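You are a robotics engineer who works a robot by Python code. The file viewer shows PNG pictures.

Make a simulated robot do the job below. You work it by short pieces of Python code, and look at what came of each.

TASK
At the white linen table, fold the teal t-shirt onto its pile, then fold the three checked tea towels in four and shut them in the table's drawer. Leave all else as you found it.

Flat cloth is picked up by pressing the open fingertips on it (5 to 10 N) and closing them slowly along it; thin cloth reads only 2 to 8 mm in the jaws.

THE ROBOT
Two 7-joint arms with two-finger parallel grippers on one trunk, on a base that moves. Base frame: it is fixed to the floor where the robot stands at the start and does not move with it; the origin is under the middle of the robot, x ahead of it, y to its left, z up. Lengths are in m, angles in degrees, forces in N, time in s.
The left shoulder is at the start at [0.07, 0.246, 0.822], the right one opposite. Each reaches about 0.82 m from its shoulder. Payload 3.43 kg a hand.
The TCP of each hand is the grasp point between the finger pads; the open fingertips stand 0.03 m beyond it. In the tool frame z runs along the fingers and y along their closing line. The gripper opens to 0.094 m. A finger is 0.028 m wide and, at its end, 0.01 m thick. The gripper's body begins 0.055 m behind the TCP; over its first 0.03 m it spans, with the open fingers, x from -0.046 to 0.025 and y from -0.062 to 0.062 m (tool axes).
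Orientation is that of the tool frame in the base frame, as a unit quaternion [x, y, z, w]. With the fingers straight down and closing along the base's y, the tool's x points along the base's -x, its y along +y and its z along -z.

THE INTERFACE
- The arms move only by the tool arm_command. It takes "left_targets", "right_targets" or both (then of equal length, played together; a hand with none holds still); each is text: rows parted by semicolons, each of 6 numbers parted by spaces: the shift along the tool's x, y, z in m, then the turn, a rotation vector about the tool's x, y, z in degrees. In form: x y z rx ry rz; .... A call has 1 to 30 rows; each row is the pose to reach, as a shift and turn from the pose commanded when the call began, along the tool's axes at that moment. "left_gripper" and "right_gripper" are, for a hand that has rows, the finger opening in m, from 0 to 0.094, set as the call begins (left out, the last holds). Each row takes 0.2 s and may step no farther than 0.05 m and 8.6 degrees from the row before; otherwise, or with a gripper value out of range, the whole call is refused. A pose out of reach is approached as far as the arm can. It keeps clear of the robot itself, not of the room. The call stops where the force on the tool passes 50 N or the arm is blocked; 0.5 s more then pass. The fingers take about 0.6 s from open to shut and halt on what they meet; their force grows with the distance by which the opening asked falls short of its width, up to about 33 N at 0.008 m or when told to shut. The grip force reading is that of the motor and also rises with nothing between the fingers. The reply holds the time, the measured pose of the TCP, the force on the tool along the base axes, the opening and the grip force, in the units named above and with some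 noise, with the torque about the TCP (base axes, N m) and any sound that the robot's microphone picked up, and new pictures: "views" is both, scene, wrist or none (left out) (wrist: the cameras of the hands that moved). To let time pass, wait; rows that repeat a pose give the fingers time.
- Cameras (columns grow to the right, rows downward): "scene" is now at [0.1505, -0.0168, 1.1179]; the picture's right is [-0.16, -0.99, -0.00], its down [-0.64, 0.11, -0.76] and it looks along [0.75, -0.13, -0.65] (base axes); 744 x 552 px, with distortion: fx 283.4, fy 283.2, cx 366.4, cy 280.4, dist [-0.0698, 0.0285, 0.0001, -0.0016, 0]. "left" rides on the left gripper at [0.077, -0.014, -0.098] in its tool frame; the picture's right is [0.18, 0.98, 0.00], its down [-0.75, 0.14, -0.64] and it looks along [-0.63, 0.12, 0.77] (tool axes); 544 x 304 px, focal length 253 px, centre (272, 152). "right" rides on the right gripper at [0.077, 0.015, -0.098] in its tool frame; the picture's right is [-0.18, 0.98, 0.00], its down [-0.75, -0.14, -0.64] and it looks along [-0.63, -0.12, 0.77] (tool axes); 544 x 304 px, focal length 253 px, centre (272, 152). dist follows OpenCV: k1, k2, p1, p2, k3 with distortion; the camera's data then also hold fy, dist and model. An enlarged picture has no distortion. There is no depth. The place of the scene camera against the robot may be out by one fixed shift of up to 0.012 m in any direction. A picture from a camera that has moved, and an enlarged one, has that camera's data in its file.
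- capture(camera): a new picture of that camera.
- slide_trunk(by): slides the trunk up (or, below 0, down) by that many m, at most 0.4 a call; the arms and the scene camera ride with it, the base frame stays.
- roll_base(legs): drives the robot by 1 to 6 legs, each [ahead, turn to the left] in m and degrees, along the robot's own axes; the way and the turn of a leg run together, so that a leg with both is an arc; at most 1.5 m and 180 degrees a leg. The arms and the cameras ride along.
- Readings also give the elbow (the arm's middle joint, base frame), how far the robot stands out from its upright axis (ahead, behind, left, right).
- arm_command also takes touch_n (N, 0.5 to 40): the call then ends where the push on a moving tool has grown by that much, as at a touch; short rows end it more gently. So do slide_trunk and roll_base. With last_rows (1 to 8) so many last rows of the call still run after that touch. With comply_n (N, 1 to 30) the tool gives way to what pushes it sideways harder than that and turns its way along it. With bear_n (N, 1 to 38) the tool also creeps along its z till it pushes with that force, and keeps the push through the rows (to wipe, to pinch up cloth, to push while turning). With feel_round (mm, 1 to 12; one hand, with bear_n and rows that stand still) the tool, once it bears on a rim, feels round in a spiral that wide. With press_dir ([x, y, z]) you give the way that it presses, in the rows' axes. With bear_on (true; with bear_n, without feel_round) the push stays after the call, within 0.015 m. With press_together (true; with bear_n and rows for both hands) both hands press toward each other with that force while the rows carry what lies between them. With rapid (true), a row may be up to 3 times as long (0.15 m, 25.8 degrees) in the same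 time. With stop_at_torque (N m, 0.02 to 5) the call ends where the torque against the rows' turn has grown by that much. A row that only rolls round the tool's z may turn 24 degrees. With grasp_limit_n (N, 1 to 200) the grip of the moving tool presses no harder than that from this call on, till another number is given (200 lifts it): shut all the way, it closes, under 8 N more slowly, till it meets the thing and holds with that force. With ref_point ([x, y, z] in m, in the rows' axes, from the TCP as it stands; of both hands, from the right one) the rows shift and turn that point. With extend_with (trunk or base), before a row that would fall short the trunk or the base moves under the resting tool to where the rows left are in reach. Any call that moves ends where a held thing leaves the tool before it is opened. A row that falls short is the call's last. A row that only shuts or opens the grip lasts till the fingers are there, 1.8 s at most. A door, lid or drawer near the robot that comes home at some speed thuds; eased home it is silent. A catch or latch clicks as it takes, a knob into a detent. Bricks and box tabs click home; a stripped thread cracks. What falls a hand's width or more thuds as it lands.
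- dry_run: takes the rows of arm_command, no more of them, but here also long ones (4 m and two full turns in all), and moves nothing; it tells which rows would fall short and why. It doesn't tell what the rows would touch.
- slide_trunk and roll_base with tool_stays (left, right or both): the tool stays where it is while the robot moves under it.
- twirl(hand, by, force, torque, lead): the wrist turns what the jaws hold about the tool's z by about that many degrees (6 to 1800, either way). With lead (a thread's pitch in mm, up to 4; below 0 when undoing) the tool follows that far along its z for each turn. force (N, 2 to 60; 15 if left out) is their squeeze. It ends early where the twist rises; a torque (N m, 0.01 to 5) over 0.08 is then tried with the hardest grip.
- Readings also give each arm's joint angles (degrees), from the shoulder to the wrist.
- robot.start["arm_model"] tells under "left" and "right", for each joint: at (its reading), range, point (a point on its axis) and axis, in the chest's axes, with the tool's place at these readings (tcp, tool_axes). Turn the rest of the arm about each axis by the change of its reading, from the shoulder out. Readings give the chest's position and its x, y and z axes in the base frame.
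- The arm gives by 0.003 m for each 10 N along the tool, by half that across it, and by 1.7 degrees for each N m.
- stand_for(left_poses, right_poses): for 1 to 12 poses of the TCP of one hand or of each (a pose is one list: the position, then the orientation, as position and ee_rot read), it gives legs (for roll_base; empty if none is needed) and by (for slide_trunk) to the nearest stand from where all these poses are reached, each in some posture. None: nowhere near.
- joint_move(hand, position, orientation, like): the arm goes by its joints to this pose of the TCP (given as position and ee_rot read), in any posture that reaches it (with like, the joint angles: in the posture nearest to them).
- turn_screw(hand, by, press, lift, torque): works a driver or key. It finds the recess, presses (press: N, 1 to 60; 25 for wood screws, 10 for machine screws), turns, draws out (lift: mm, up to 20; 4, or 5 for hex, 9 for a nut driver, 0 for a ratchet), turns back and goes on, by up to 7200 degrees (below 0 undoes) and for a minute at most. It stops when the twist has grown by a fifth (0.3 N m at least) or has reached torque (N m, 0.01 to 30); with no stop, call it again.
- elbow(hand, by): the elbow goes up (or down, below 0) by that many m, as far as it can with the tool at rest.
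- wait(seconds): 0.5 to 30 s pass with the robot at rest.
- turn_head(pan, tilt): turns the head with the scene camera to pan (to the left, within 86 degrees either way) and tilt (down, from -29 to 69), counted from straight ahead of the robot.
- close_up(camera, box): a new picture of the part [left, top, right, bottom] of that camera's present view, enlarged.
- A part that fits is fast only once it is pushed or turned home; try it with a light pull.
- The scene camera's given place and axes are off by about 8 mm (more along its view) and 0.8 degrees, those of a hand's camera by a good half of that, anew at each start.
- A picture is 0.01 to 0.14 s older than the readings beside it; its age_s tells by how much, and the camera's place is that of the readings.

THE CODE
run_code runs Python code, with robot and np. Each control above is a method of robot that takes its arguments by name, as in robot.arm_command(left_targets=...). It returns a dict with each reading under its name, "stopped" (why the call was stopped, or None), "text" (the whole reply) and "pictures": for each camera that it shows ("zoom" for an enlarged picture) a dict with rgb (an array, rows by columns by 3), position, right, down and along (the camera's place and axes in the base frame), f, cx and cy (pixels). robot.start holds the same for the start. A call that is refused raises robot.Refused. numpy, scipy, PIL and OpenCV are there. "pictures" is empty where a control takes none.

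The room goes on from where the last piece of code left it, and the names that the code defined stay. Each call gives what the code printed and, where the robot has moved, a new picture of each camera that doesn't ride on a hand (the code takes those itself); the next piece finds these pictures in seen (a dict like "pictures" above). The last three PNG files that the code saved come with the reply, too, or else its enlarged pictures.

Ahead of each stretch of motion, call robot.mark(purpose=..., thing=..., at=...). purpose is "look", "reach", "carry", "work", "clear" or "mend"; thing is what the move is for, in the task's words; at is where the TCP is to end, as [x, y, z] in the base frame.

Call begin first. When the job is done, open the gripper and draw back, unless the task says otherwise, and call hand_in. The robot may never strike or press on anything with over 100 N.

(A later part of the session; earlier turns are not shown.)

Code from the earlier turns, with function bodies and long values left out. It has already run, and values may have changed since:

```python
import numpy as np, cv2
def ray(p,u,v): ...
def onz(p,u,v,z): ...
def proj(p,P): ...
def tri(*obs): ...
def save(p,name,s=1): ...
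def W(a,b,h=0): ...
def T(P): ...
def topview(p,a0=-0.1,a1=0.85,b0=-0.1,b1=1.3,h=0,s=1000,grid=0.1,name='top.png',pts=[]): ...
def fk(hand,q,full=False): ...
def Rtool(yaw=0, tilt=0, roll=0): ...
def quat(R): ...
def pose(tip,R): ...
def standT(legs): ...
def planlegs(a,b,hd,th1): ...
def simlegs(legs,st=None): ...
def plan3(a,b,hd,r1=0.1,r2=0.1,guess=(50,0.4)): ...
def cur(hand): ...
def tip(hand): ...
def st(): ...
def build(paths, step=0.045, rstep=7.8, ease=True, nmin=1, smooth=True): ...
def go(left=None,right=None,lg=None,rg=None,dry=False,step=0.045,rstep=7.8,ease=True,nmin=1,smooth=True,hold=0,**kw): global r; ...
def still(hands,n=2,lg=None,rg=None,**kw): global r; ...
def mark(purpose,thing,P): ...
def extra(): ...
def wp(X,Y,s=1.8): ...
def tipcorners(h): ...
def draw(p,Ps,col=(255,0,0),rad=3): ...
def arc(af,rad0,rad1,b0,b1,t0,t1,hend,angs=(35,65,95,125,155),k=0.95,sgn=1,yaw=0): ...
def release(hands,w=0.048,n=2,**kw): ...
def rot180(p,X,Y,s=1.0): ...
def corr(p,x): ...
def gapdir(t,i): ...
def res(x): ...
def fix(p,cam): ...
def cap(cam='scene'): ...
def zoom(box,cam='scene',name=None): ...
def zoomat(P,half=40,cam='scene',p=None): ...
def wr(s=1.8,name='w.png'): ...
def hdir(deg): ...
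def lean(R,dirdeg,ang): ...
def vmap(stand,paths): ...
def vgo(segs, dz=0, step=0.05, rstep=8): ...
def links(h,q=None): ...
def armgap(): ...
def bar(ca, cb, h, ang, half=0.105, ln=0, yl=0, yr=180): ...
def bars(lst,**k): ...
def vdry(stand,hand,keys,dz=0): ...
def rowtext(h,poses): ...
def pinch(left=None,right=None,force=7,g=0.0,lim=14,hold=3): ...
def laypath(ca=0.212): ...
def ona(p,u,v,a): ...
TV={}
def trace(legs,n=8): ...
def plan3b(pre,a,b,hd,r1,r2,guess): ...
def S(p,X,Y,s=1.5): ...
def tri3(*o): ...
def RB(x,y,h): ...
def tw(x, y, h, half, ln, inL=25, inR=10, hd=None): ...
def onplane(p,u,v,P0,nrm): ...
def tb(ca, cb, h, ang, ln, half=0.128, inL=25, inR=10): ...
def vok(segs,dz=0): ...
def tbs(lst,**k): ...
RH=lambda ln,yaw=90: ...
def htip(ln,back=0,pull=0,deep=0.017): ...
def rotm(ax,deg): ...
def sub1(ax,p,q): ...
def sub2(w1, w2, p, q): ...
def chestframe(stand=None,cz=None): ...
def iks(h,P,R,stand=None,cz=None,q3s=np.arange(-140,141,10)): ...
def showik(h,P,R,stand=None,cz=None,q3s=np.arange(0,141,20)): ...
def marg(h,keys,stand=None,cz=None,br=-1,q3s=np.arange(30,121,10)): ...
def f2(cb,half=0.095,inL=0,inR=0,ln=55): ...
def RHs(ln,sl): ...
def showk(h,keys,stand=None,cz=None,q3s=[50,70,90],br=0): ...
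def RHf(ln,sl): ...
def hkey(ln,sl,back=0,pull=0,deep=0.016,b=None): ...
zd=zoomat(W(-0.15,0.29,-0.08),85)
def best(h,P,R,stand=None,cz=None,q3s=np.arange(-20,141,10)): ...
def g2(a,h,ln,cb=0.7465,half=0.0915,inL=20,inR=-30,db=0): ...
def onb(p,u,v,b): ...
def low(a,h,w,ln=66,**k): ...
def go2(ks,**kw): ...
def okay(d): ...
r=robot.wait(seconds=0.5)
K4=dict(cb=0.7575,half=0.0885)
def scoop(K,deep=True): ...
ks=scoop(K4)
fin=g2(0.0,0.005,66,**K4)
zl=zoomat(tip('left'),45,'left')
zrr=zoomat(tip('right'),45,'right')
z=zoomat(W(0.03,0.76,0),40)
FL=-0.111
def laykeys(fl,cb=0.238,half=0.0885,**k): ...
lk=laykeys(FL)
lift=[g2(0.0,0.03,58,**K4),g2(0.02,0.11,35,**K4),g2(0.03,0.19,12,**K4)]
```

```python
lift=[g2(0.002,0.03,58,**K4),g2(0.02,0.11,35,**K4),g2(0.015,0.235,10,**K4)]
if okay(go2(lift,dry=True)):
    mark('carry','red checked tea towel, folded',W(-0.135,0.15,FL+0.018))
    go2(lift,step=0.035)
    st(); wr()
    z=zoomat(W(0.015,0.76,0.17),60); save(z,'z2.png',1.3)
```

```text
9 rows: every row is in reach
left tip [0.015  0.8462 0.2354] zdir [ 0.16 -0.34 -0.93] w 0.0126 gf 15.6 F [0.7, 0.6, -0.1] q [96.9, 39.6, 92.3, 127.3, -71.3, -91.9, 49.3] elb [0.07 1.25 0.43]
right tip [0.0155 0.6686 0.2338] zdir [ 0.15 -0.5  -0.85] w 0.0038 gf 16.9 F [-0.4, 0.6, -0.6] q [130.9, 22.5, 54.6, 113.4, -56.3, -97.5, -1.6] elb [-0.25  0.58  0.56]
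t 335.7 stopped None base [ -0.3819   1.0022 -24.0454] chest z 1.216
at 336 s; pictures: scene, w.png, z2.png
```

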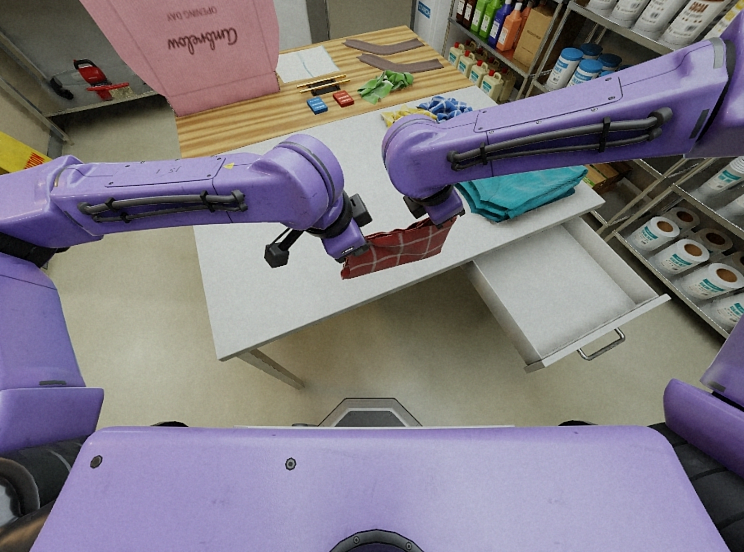

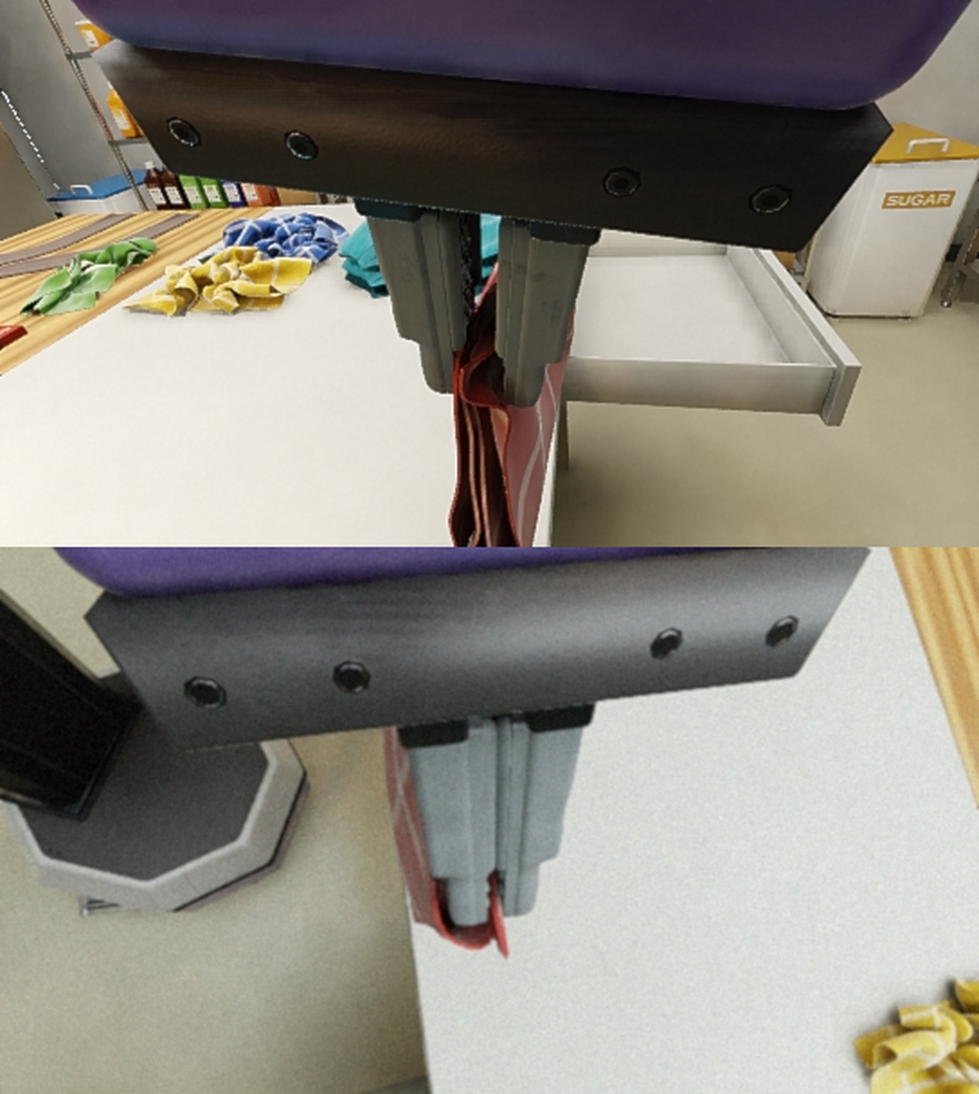

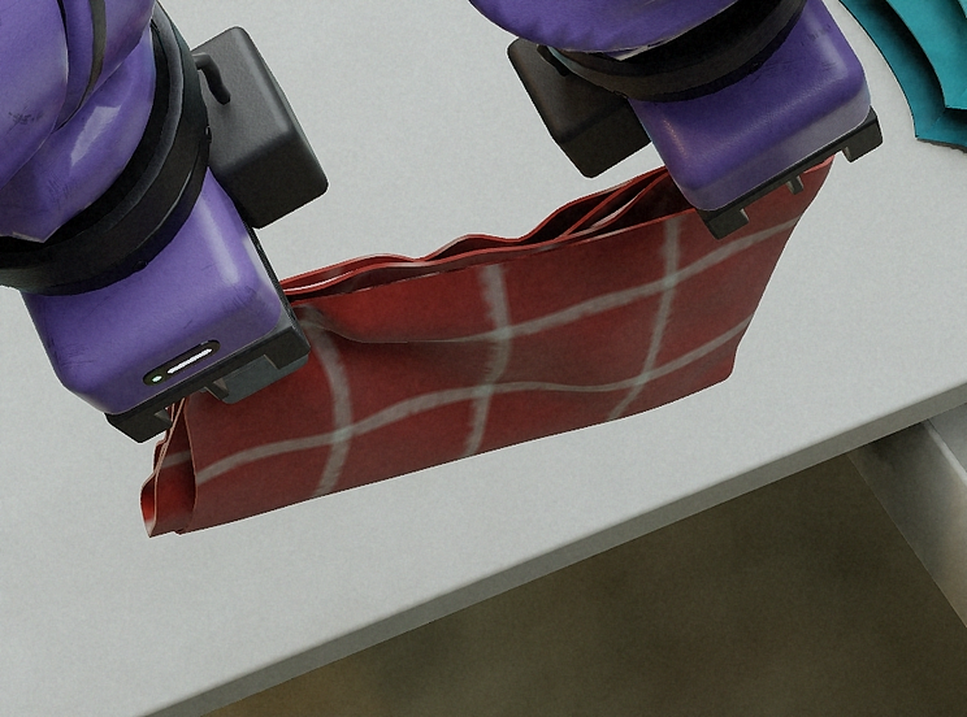

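```python
zl=zoomat(W(-0.17,0.3,-0.08),55,'left'); save(zl['rgb'][::-1,::-1],'z.png',2)
zs=zoomat(W(-0.17,0.3,-0.08),75); save(zs,'z2.png',1.5)
```

```text
at 336 s; pictures: z.png, z2.png
```

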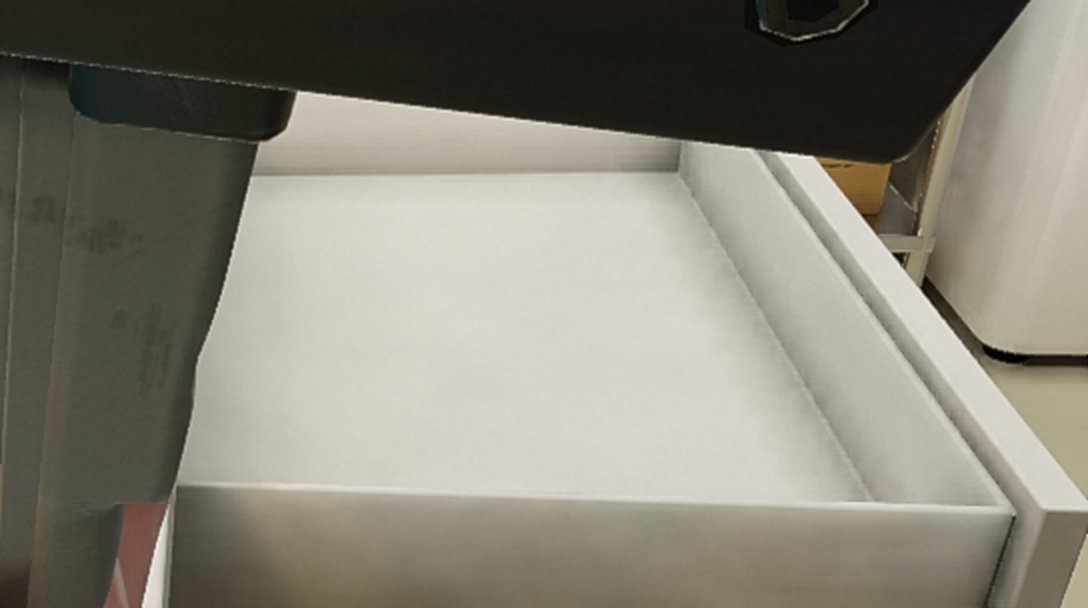

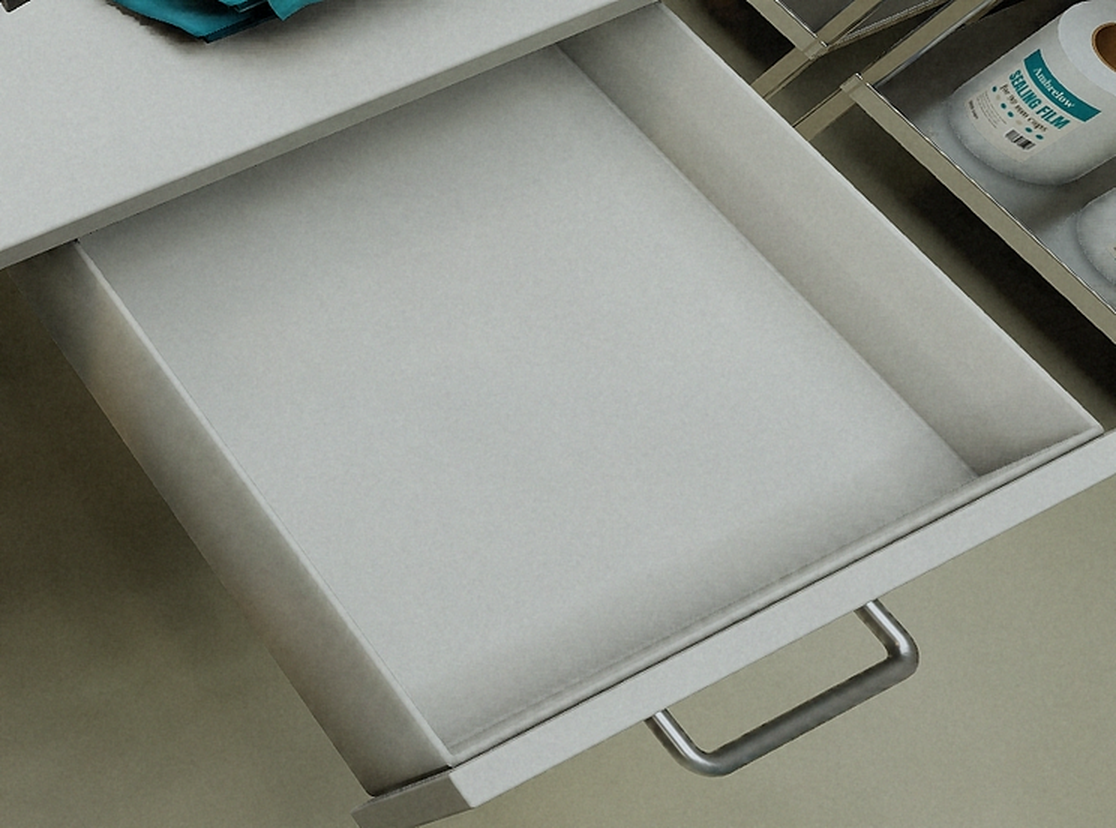

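```python
print('floor far corner'); tri3(rot180(zl,678,172,2),S(zd,960,503))
print('rim near corner'); tri3(rot180(zl,1014,514,2),S(zs,452,766))
print('plate top inner'); tri3(rot180(zl,1044,511,2),S(zs,449,773))
print('plate top outer'); tri3(rot180(zl,1086,512,2),S(zs,472,808))
tri3(rot180(zl,1014,514,2),S(zd,478,806))
for X,Y in ((85,815),(140,715),(20,810)):
    P=onz(*wp(X,Y),0.22); x,y,hd=r['robot x, y, heading']; d=P[:2]-[x,y]; c,s=np.cos(np.radians(hd)),np.sin(np.radians(hd)); print('column',np.round([d[0]*c+d[1]*s,-d[0]*s+d[1]*c],3))
```

```text
floor far corner
[-0.2932  0.0832 -0.1162] [0.0026 0.0026]
rim near corner
[-0.2944  0.4983 -0.0481] [0.0015 0.0015]
plate top inner
[-0.2959  0.5098 -0.0363] [0.0021 0.0021]
plate top outer
[-0.3118  0.5076 -0.0393] [0.0007 0.0007]
[-0.2947  0.4974 -0.0491] [0.0015 0.0015]
column [-0.073 -0.112]
column [-0.068  0.101]
column [-0.169 -0.133]
at 336 s; pictures: none, as the robot has not moved
```

```python
FL=-0.114
print(simlegs([[0.298,-54]]))
r=robot.roll_base(legs=[[0.298,-54]]); st()
lk=laykeys(FL)
d=go2(lk,dry=True)
print([(h,np.round(min(el[2] for q,mg,el in iks(h,*lk[4][i],q3s=[50,70,90,110]) if q[0]>0),2)) for i,h in enumerate(('left','right'))])
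showik('left',*lk[4][0],q3s=[50,70,90,110])
```

```text
[ -0.2014   0.7789 -78.0454]
left tip [-0.0976  0.3626  0.2346] zdir [-0.18 -0.32 -0.93] w 0.0061 gf 16.9 F [0.6, -0.4, 0.2] q [96.3, 39.2, 92.1, 125.2, -71.1, -91.6, 46.9] elb [0.26 0.55 0.42]
right tip [-0.2419  0.259   0.2327] zdir [-0.32 -0.41 -0.85] w 0.0038 gf 16.8 F [0.2, 0.4, -0.6] q [129.6, 22.2, 54.5, 111.2, -56.9, -97.2, -3.3] elb [-0.47  0.42  0.56]
t 339.8 stopped None base [ -0.2031   0.7795 -78.3454] chest z 1.2142
16 rows: every row is in reach
[('left', np.float64(0.15)), ('right', np.float64(0.19))]
[  69.  -18.   50.   60.  -91. -101.  111.] 5 [-0.01  0.5   0.28]
[  69.  -18.   50.   60.   27.  100. -131.] 5 [-0.01  0.5   0.28]
[  55.  -11.   70.   60. -108. -113.  109.] 12 [0.02 0.52 0.23]
[  55.  -11.   70.   60.   -3.  113. -146.] 12 [0.02 0.52 0.23]
[  41.   -9.   90.   60. -129. -120.  101.] 14 [0.02 0.56 0.18]
[  41.   -9.   90.   60.  -31.  120. -161.] 11 [0.02 0.56 0.18]
[  27.  -11.  110.   60. -155. -119.   88.] 9 [-0.    0.6   0.15]
[  27.  -11.  110.   60.  -56.  119. -173.] -1 [-0.    0.6   0.15]
at 340 s; pictures: scene
```

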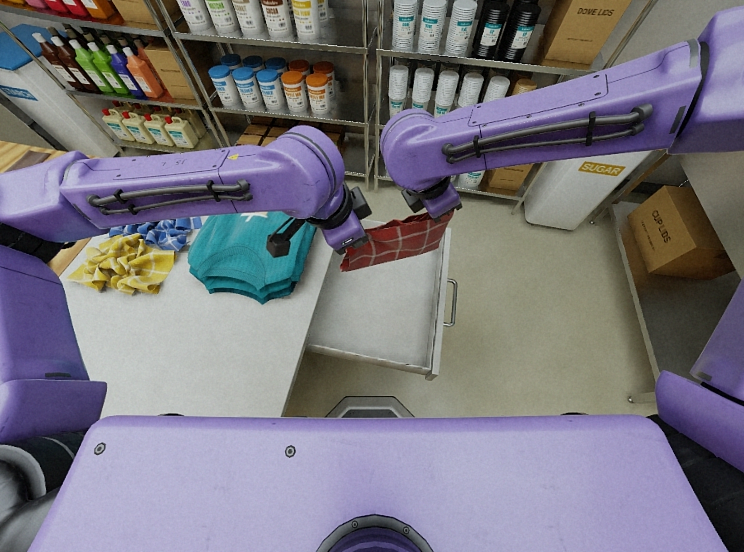

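```python
def zheap():
    TV['y'].append(zoomat(W(0.53,0.40,0.02),36)); TV['b'].append(zoomat(W(0.53,0.25,0.02),30))
zheap()
mid=tb(-0.115,0.27,0.18,63,10,half=0.0885,inL=20,inR=-30)
K=dict(cb=0.24,half=0.0885)
ks=[mid,g2(-0.06,0.10,13,**K),g2(-0.027,FL+0.14,18,**K),g2(-0.032,FL+0.103,22,**K),g2(-0.085,FL+0.06,30,**K),g2(-0.132,FL+0.022,37,**K)]
if okay(go2(ks,dry=True)):
    go2(ks,step=0.028)
    st(); wr()
    z=zoomat(W(-0.1,0.26,-0.1),60); save(z,'z2.png',1.3)
```

```text
14 rows: every row is in reach
left tip [-0.1313  0.3274 -0.0908] zdir [ 0.56 -0.35 -0.75] w 0.0059 gf 16.6 F [0.1, -1.0, -1.4] q [65.0, -14.9, 56.7, 61.6, -95.9, -106.8, 111.8] elb [0.   0.5  0.26]
right tip [-0.1322  0.1519 -0.0919] zdir [ 0.52 -0.5  -0.69] w 0.0038 gf 16.2 F [-0.4, -0.7, 1.0] q [63.2, 24.7, 71.3, 68.6, -154.0, -18.9, -53.3] elb [-0.47  0.4   0.26]
t 346.9 stopped None base [ -0.2031   0.7795 -78.3454] chest z 1.2142
at 347 s; pictures: scene, w.png, z2.png
```

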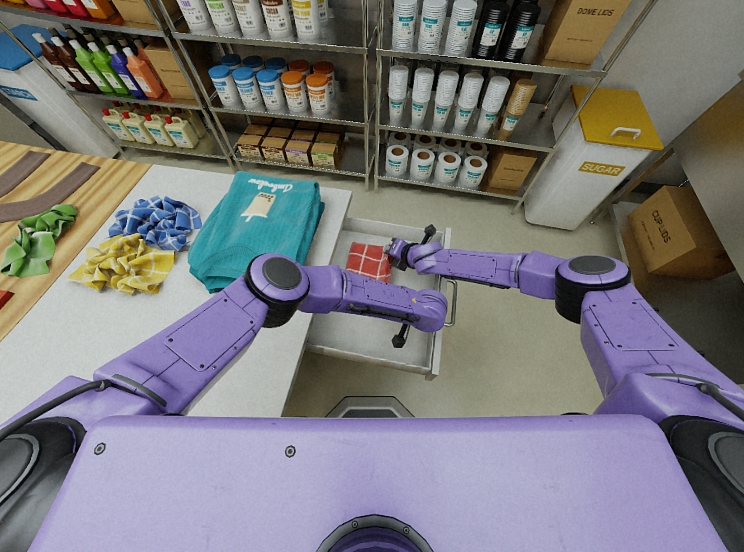

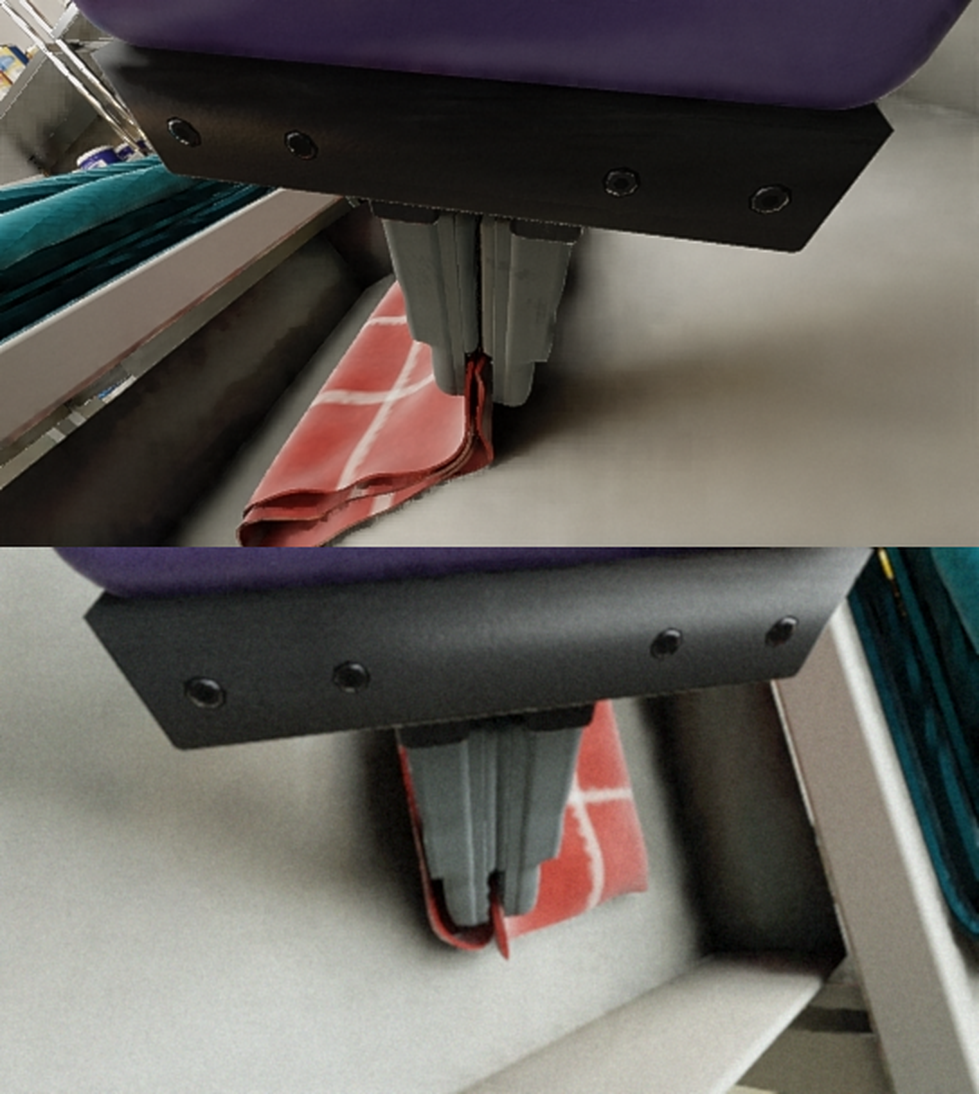

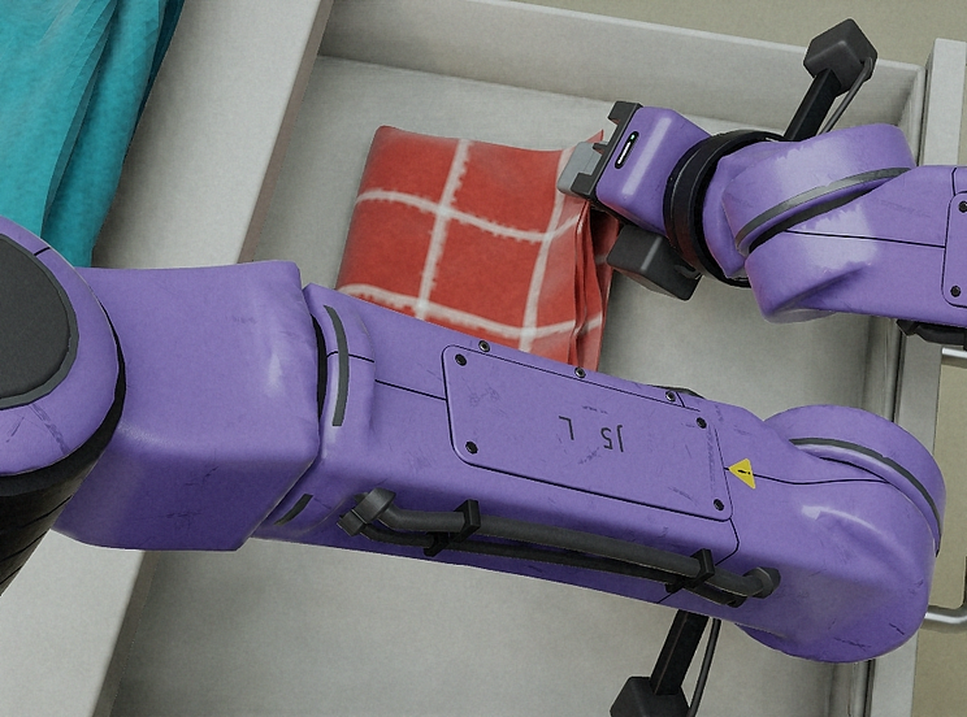

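```python
ks=[g2(-0.140,FL+0.024,37,**K),g2(-0.162,FL+0.043,35,db=0.012,**K),g2(-0.168,FL+0.10,25,db=0.02,**K),g2(-0.15,0.06,15,db=0.03,**K)]
if okay(go2(ks,dry=True)):
    mark('clear','red checked tea towel, folded',ks[-1][1][0])
    release(['left','right'],0.02,2,grasp_limit_n=200)
    go2(ks,step=0.02)
    st(); wr()
    z=zoomat(W(-0.1,0.26,-0.1),60); save(z,'z2.png',1.3)
```

```text
6 rows: every row is in reach
left tip [-0.1504  0.3582  0.0603] zdir [ 0.24 -0.35 -0.91] w 0.0199 gf 0.0 F [0.6, -0.5, -1.2] q [83.6, 6.8, 73.4, 103.8, -86.6, -108.4, 122.6] elb [0.12 0.48 0.35]
right tip [-0.1496  0.1822  0.0596] zdir [ 0.22 -0.5  -0.84] w 0.0197 gf 0.2 F [-0.6, -0.1, -0.3] q [91.5, 29.0, 64.0, 97.4, -112.3, -59.3, -60.3] elb [-0.49  0.37  0.39]
t 350.5 stopped None base [ -0.2031   0.7795 -78.3454] chest z 1.2133
at 350 s; pictures: scene, w.png, z2.png
```

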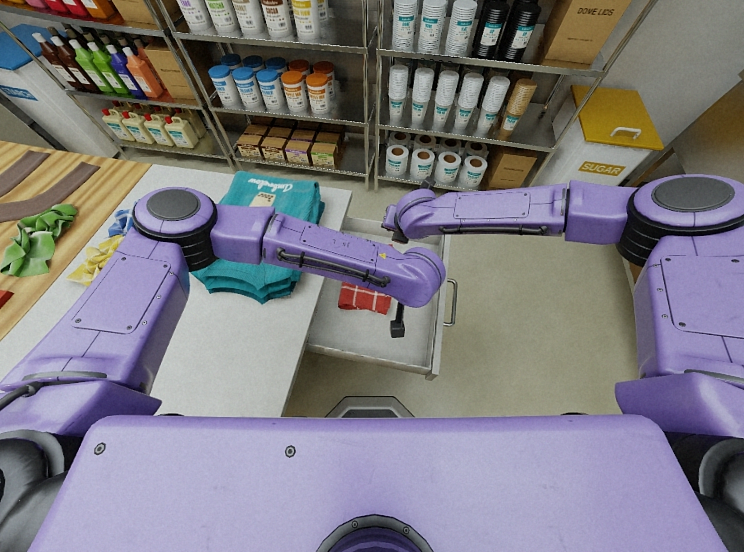

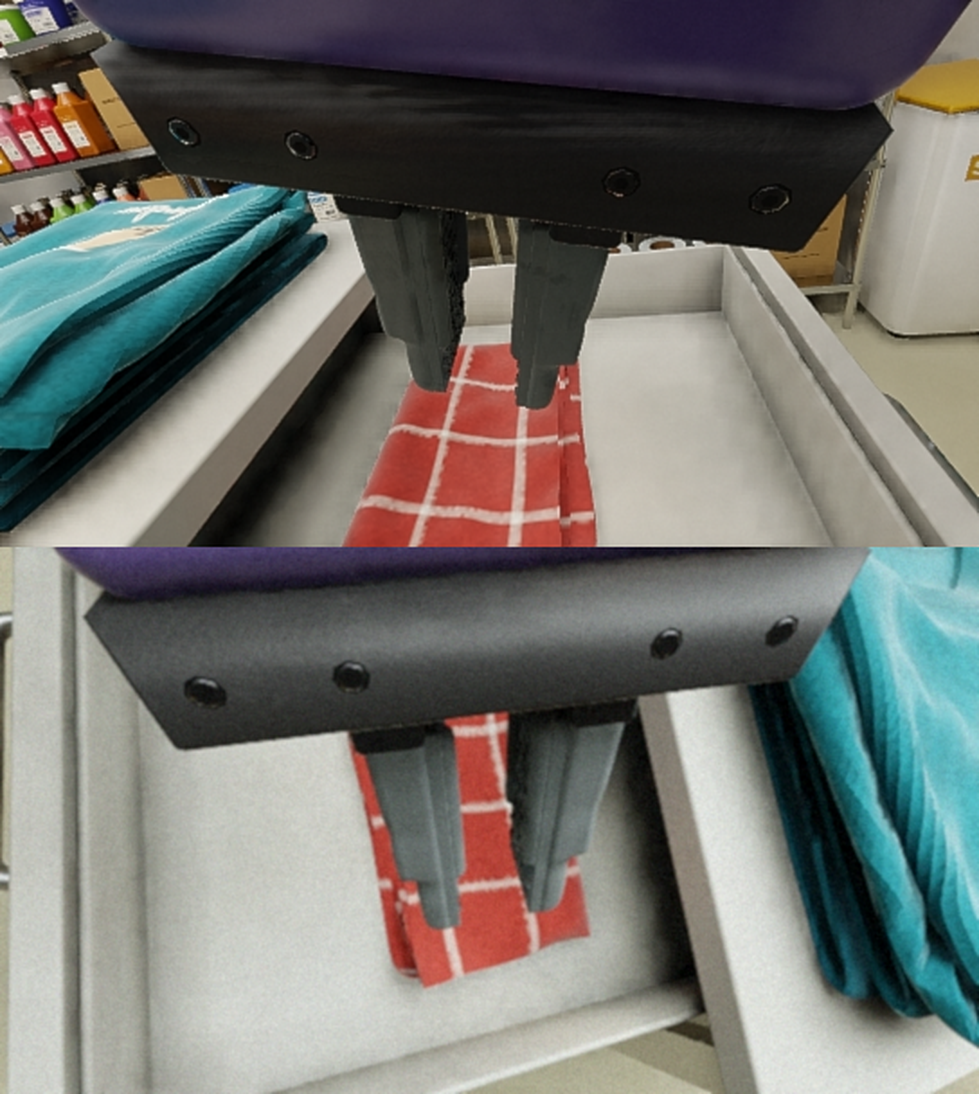

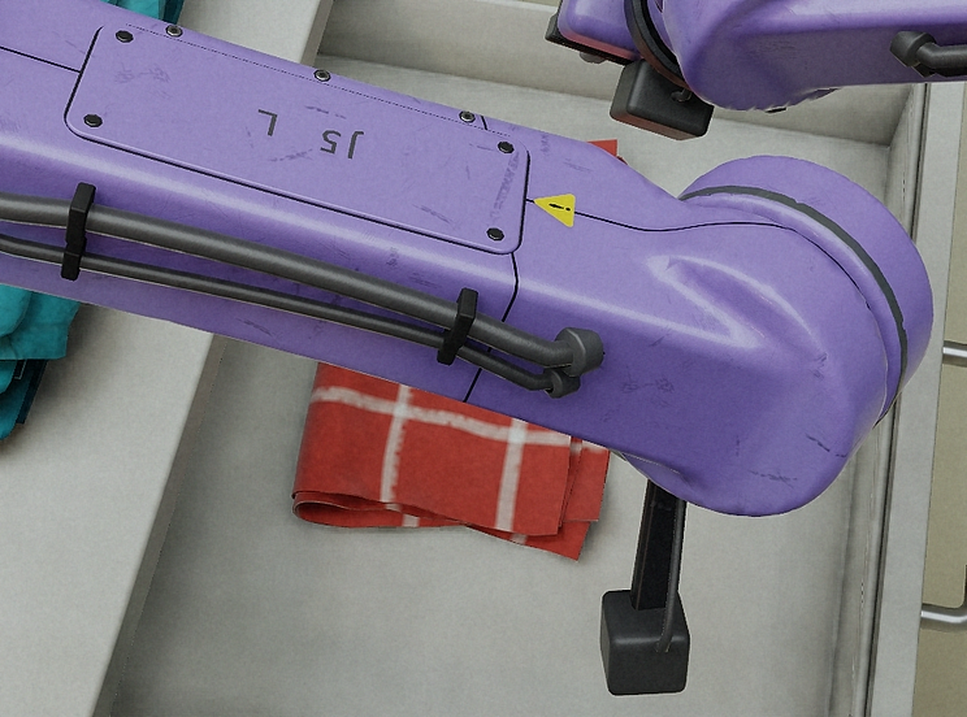

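```python
print(len(TV['y']),len(TV['b']),[T(p['position']) for p in TV['y']])
save(TV['y'][0],'y0.png',1.5); save(TV['y'][-1],'y1.png',1.5); save(TV['b'][-1],'b1.png',1.5)
```

```text
3 3 [array([-0.1022,  0.1537,  0.6583]), array([-0.0084,  0.3404,  0.598 ]), array([-0.1738,  0.649 ,  0.6455])]
at 350 s; pictures: y0.png, y1.png, b1.png
```

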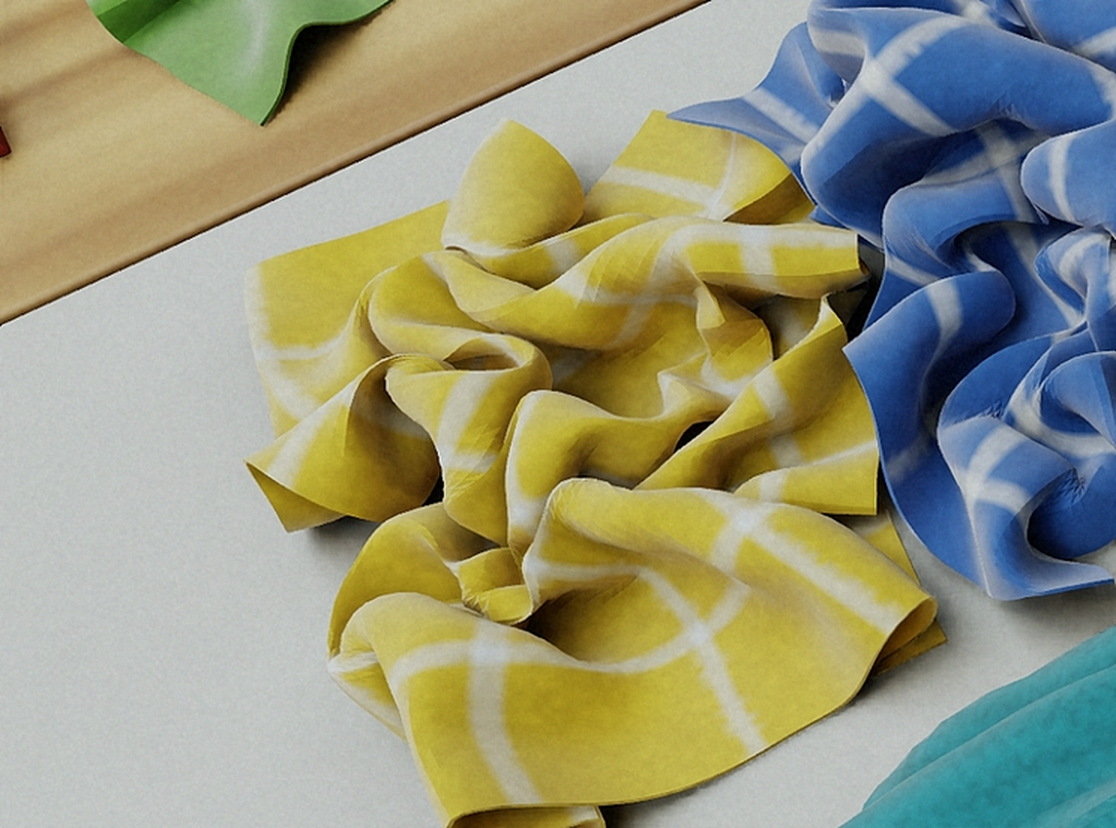

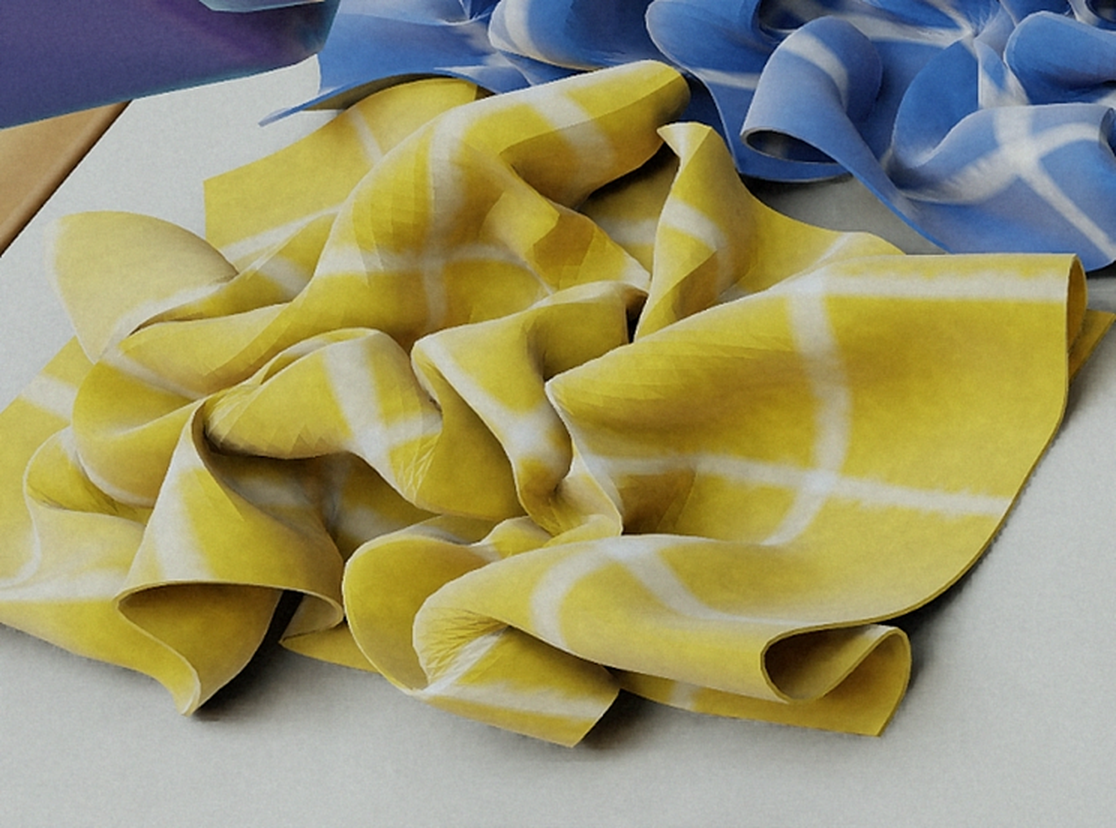

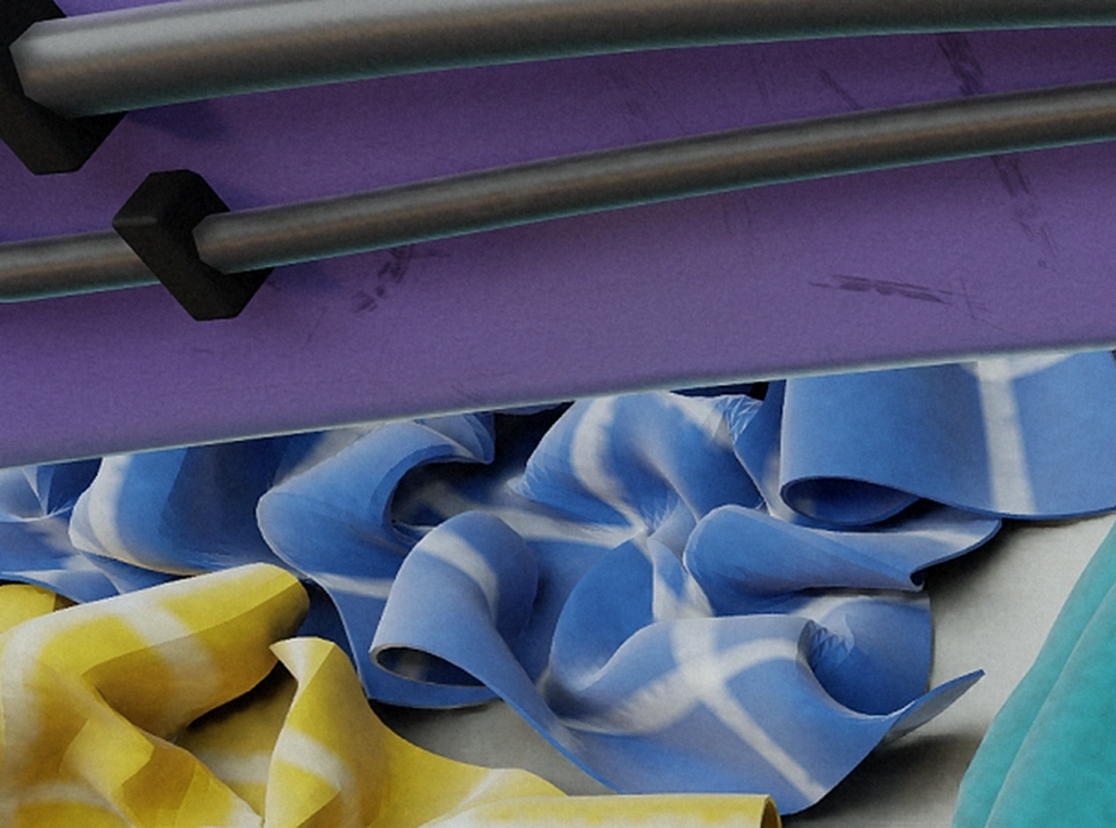

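```python
y0=TV['y'][0]
for X,Y in ((245,270),(447,200),(275,440),(655,112),(945,640)): print(T(onz(*S(y0,X,Y),0.823)))
a=topview(y0,0.38,0.76,0.25,0.56,h=0.003,s=2400,grid=0.05,name='top.png')
save(TV['y'][1],'y2.png',1.5)
```

```text
[0.6999 0.4785 0.003 ]
[0.6896 0.4175 0.003 ]
[0.6256 0.4862 0.003 ]
[0.6855 0.3505 0.003 ]
[0.4315 0.3403 0.003 ]
at 350 s; pictures: top.png, y2.png
```

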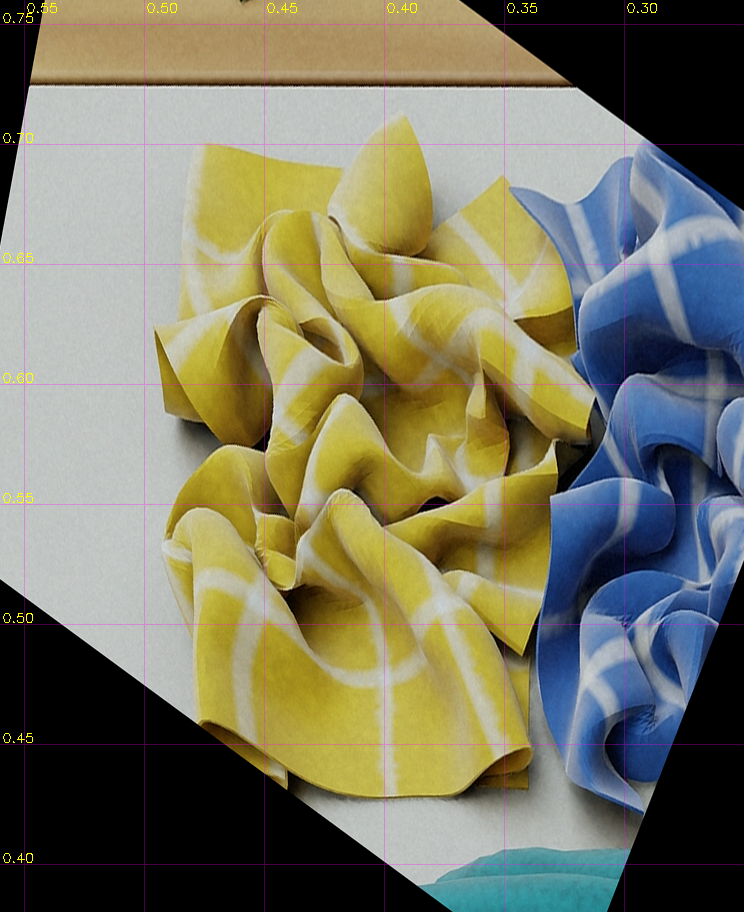

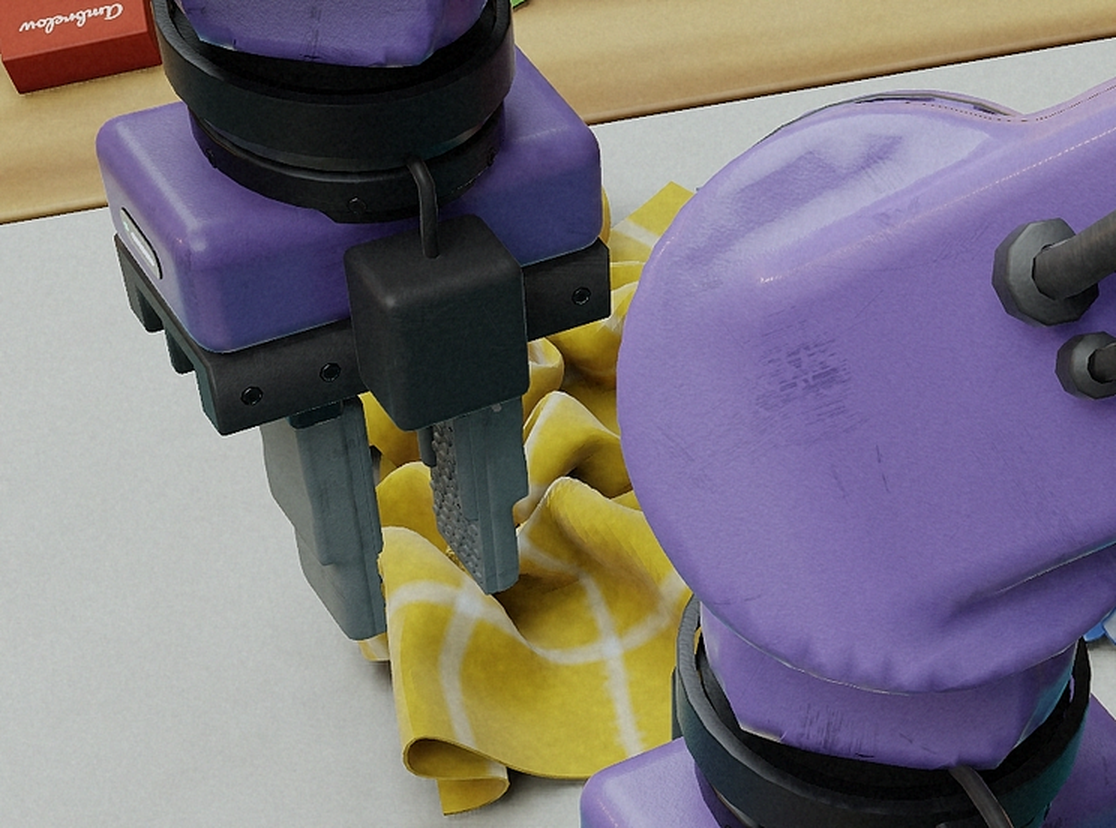

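```python
Lk=[(W(-0.08,0.42,0.13),lean(Rtool(-85),-70,12)),(W(0.06,0.42,0.15),Rtool(-70))]
Rk=[(W(-0.2,0.26,0.13),lean(Rtool(80),-70,20)),(W(-0.33,0.36,0.16),lean(Rtool(55),-80,10))]
d=go(left=Lk,right=Rk,dry=True)
for s in [(-0.12,0.63,-50),(-0.10,0.60,-50)]:
    for R in (Rtool(-90),lean(Rtool(0),0,12)):
        print(s,best('left',W(0.675,0.465,0.0),R,s))
print(plan3(-0.11,0.615,-50,0.1,0.1,guess=(15,0.15)))
```

```text
8 rows: every row is in reach
(-0.12, 0.63, -50) None
(-0.12, 0.63, -50) (39, [95, 19, -10, 41, 16, -50, 41])
(-0.1, 0.6, -50) (32, [91, 20, -20, 34, 42, -68, -54])
(-0.1, 0.6, -50) (55, [103, 33, 10, 57, -24, -43, 56])
[[0.03343097007770361, 19.154534904805587], [0.14016272322302833, 0.0], [0.016041072628385788, 9.19085760469332]]
at 350 s; pictures: scene
```

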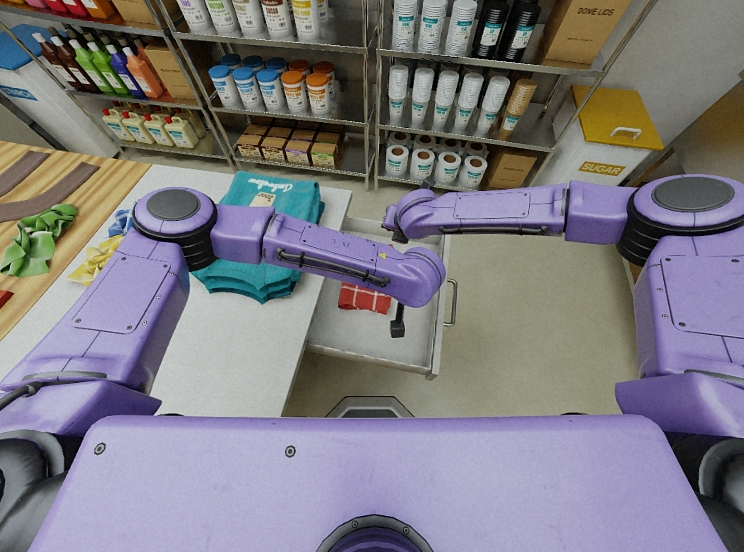

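```python
Lk=[(W(-0.08,0.40,0.13),lean(Rtool(-92),-70,12)),(W(0.12,0.36,0.15),Rtool(-100))]
Rk=[(W(-0.19,0.23,0.12),lean(Rtool(82),-70,22)),(W(-0.30,0.30,0.16),lean(Rtool(60),-80,15))]
legs=plan3(-0.105,0.61,-50,0.12,0.12,guess=(15,0.15)); print(legs)
if okay(go(left=Lk,right=Rk,dry=True)):
    mark('reach','yellow checked tea towel',W(0.675,0.465,0.0))
    go(left=Lk,right=Rk)
    z=zoomat(W(-0.1,0.26,-0.1),50); topview(z,-0.32,0.05,0.05,0.52,h=-0.104,s=2000,grid=0.05)
    r=robot.roll_base(legs=legs); st()
    zy=zoomat(W(0.62,0.44,0.02),24); save(zy,'y1.png',1.5)
```

```text
[[0.04237593555529762, 20.23301883530765], [0.137285516902515, 0.0], [0.016990515692009663, 8.112373674191257]]
9 rows: every row is in reach
left tip [0.377  0.3953 0.1501] zdir [-0.    0.01 -1.  ] w 0.0199 gf 0.1 F [0.0, 0.6, 0.0] q [85.2, 58.9, 91.7, 111.2, -58.6, -107.9, 65.6] elb [0.42 0.73 0.38]
right tip [0.0365 0.1423 0.1591] zdir [ 0.16 -0.2  -0.97] w 0.0197 gf 0.0 F [-0.4, -0.2, -0.2] q [114.4, 57.6, 60.5, 128.9, -76.1, -83.4, -42.7] elb [-0.32  0.12  0.45]
t 356.8 stopped None base [ -0.1053   0.6104 -50.2454] chest z 1.2137
at 357 s; pictures: scene, top.png, y1.png
```

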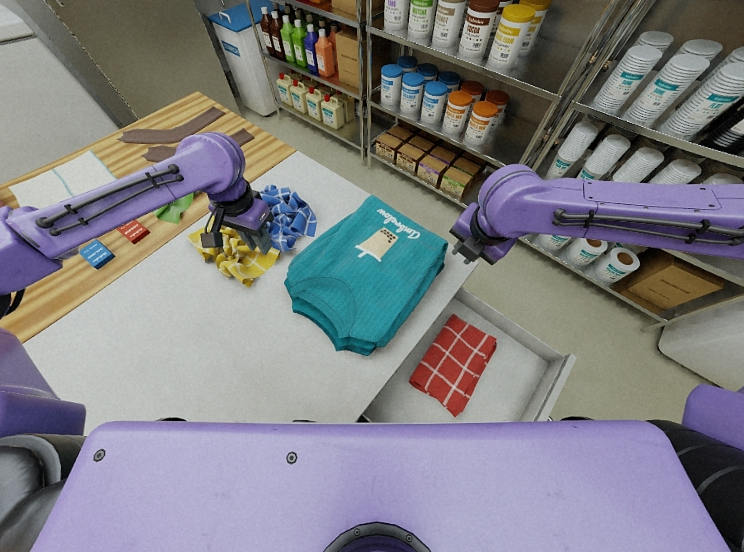

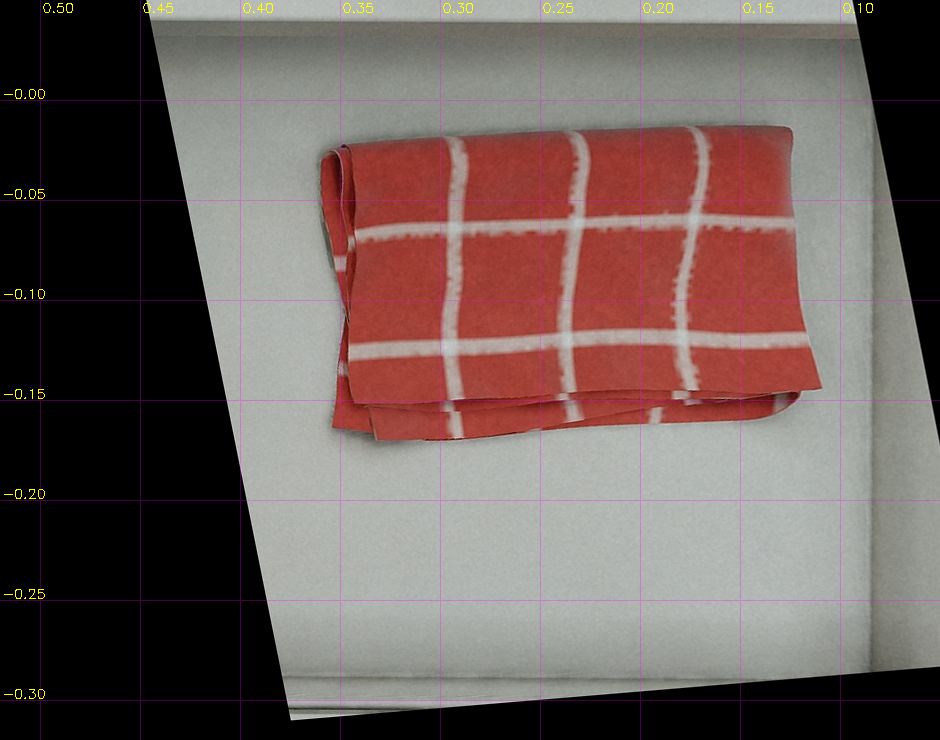

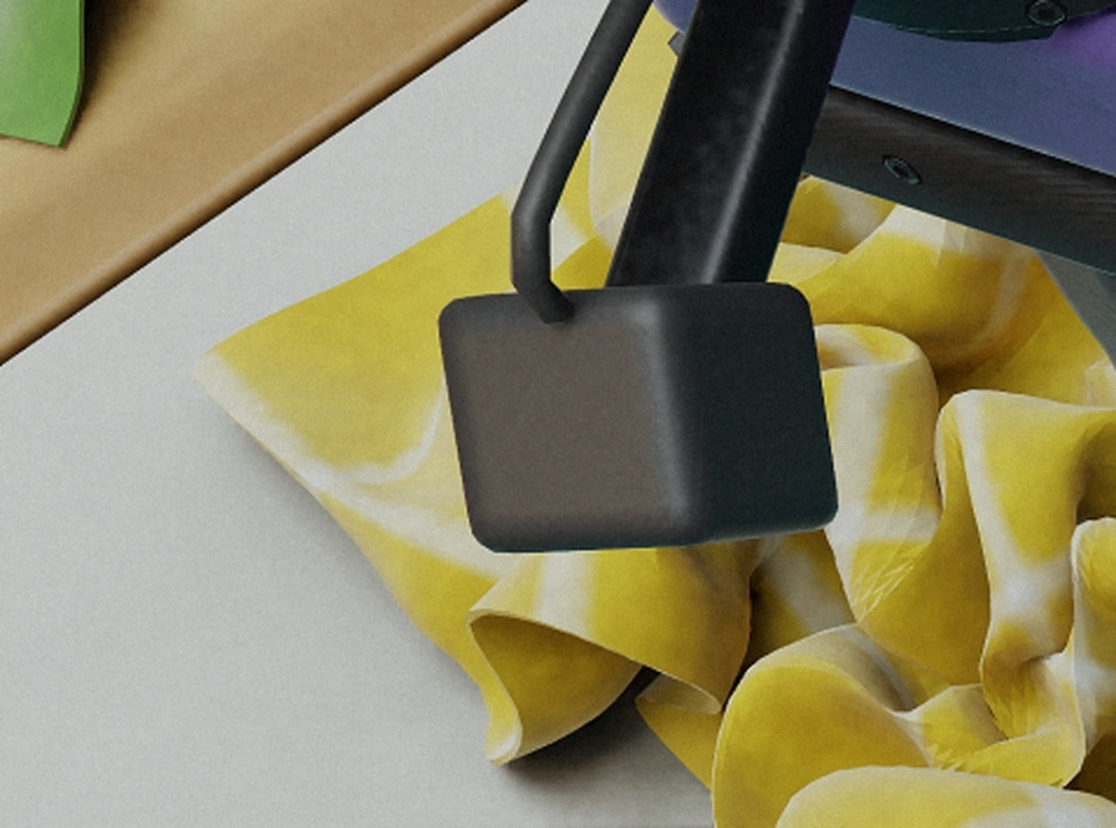

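```python
print(tri3(S(y0,245,270),S(zy,197,362)))
Ry=lean(Rtool(-90),-90,4)
d=go(left=[(W(0.6,0.48,0.12),Ry),(W(0.672,0.465,0.06),Ry),(W(0.672,0.462,0.0),Ry)],dry=True)
wr()
```

```text
[0.6856 0.4727 0.0149] [0.0002 0.0002]
[0.6856 0.4727 0.0149]
10 rows: every row is in reach
at 357 s; pictures: scene, w.png
```

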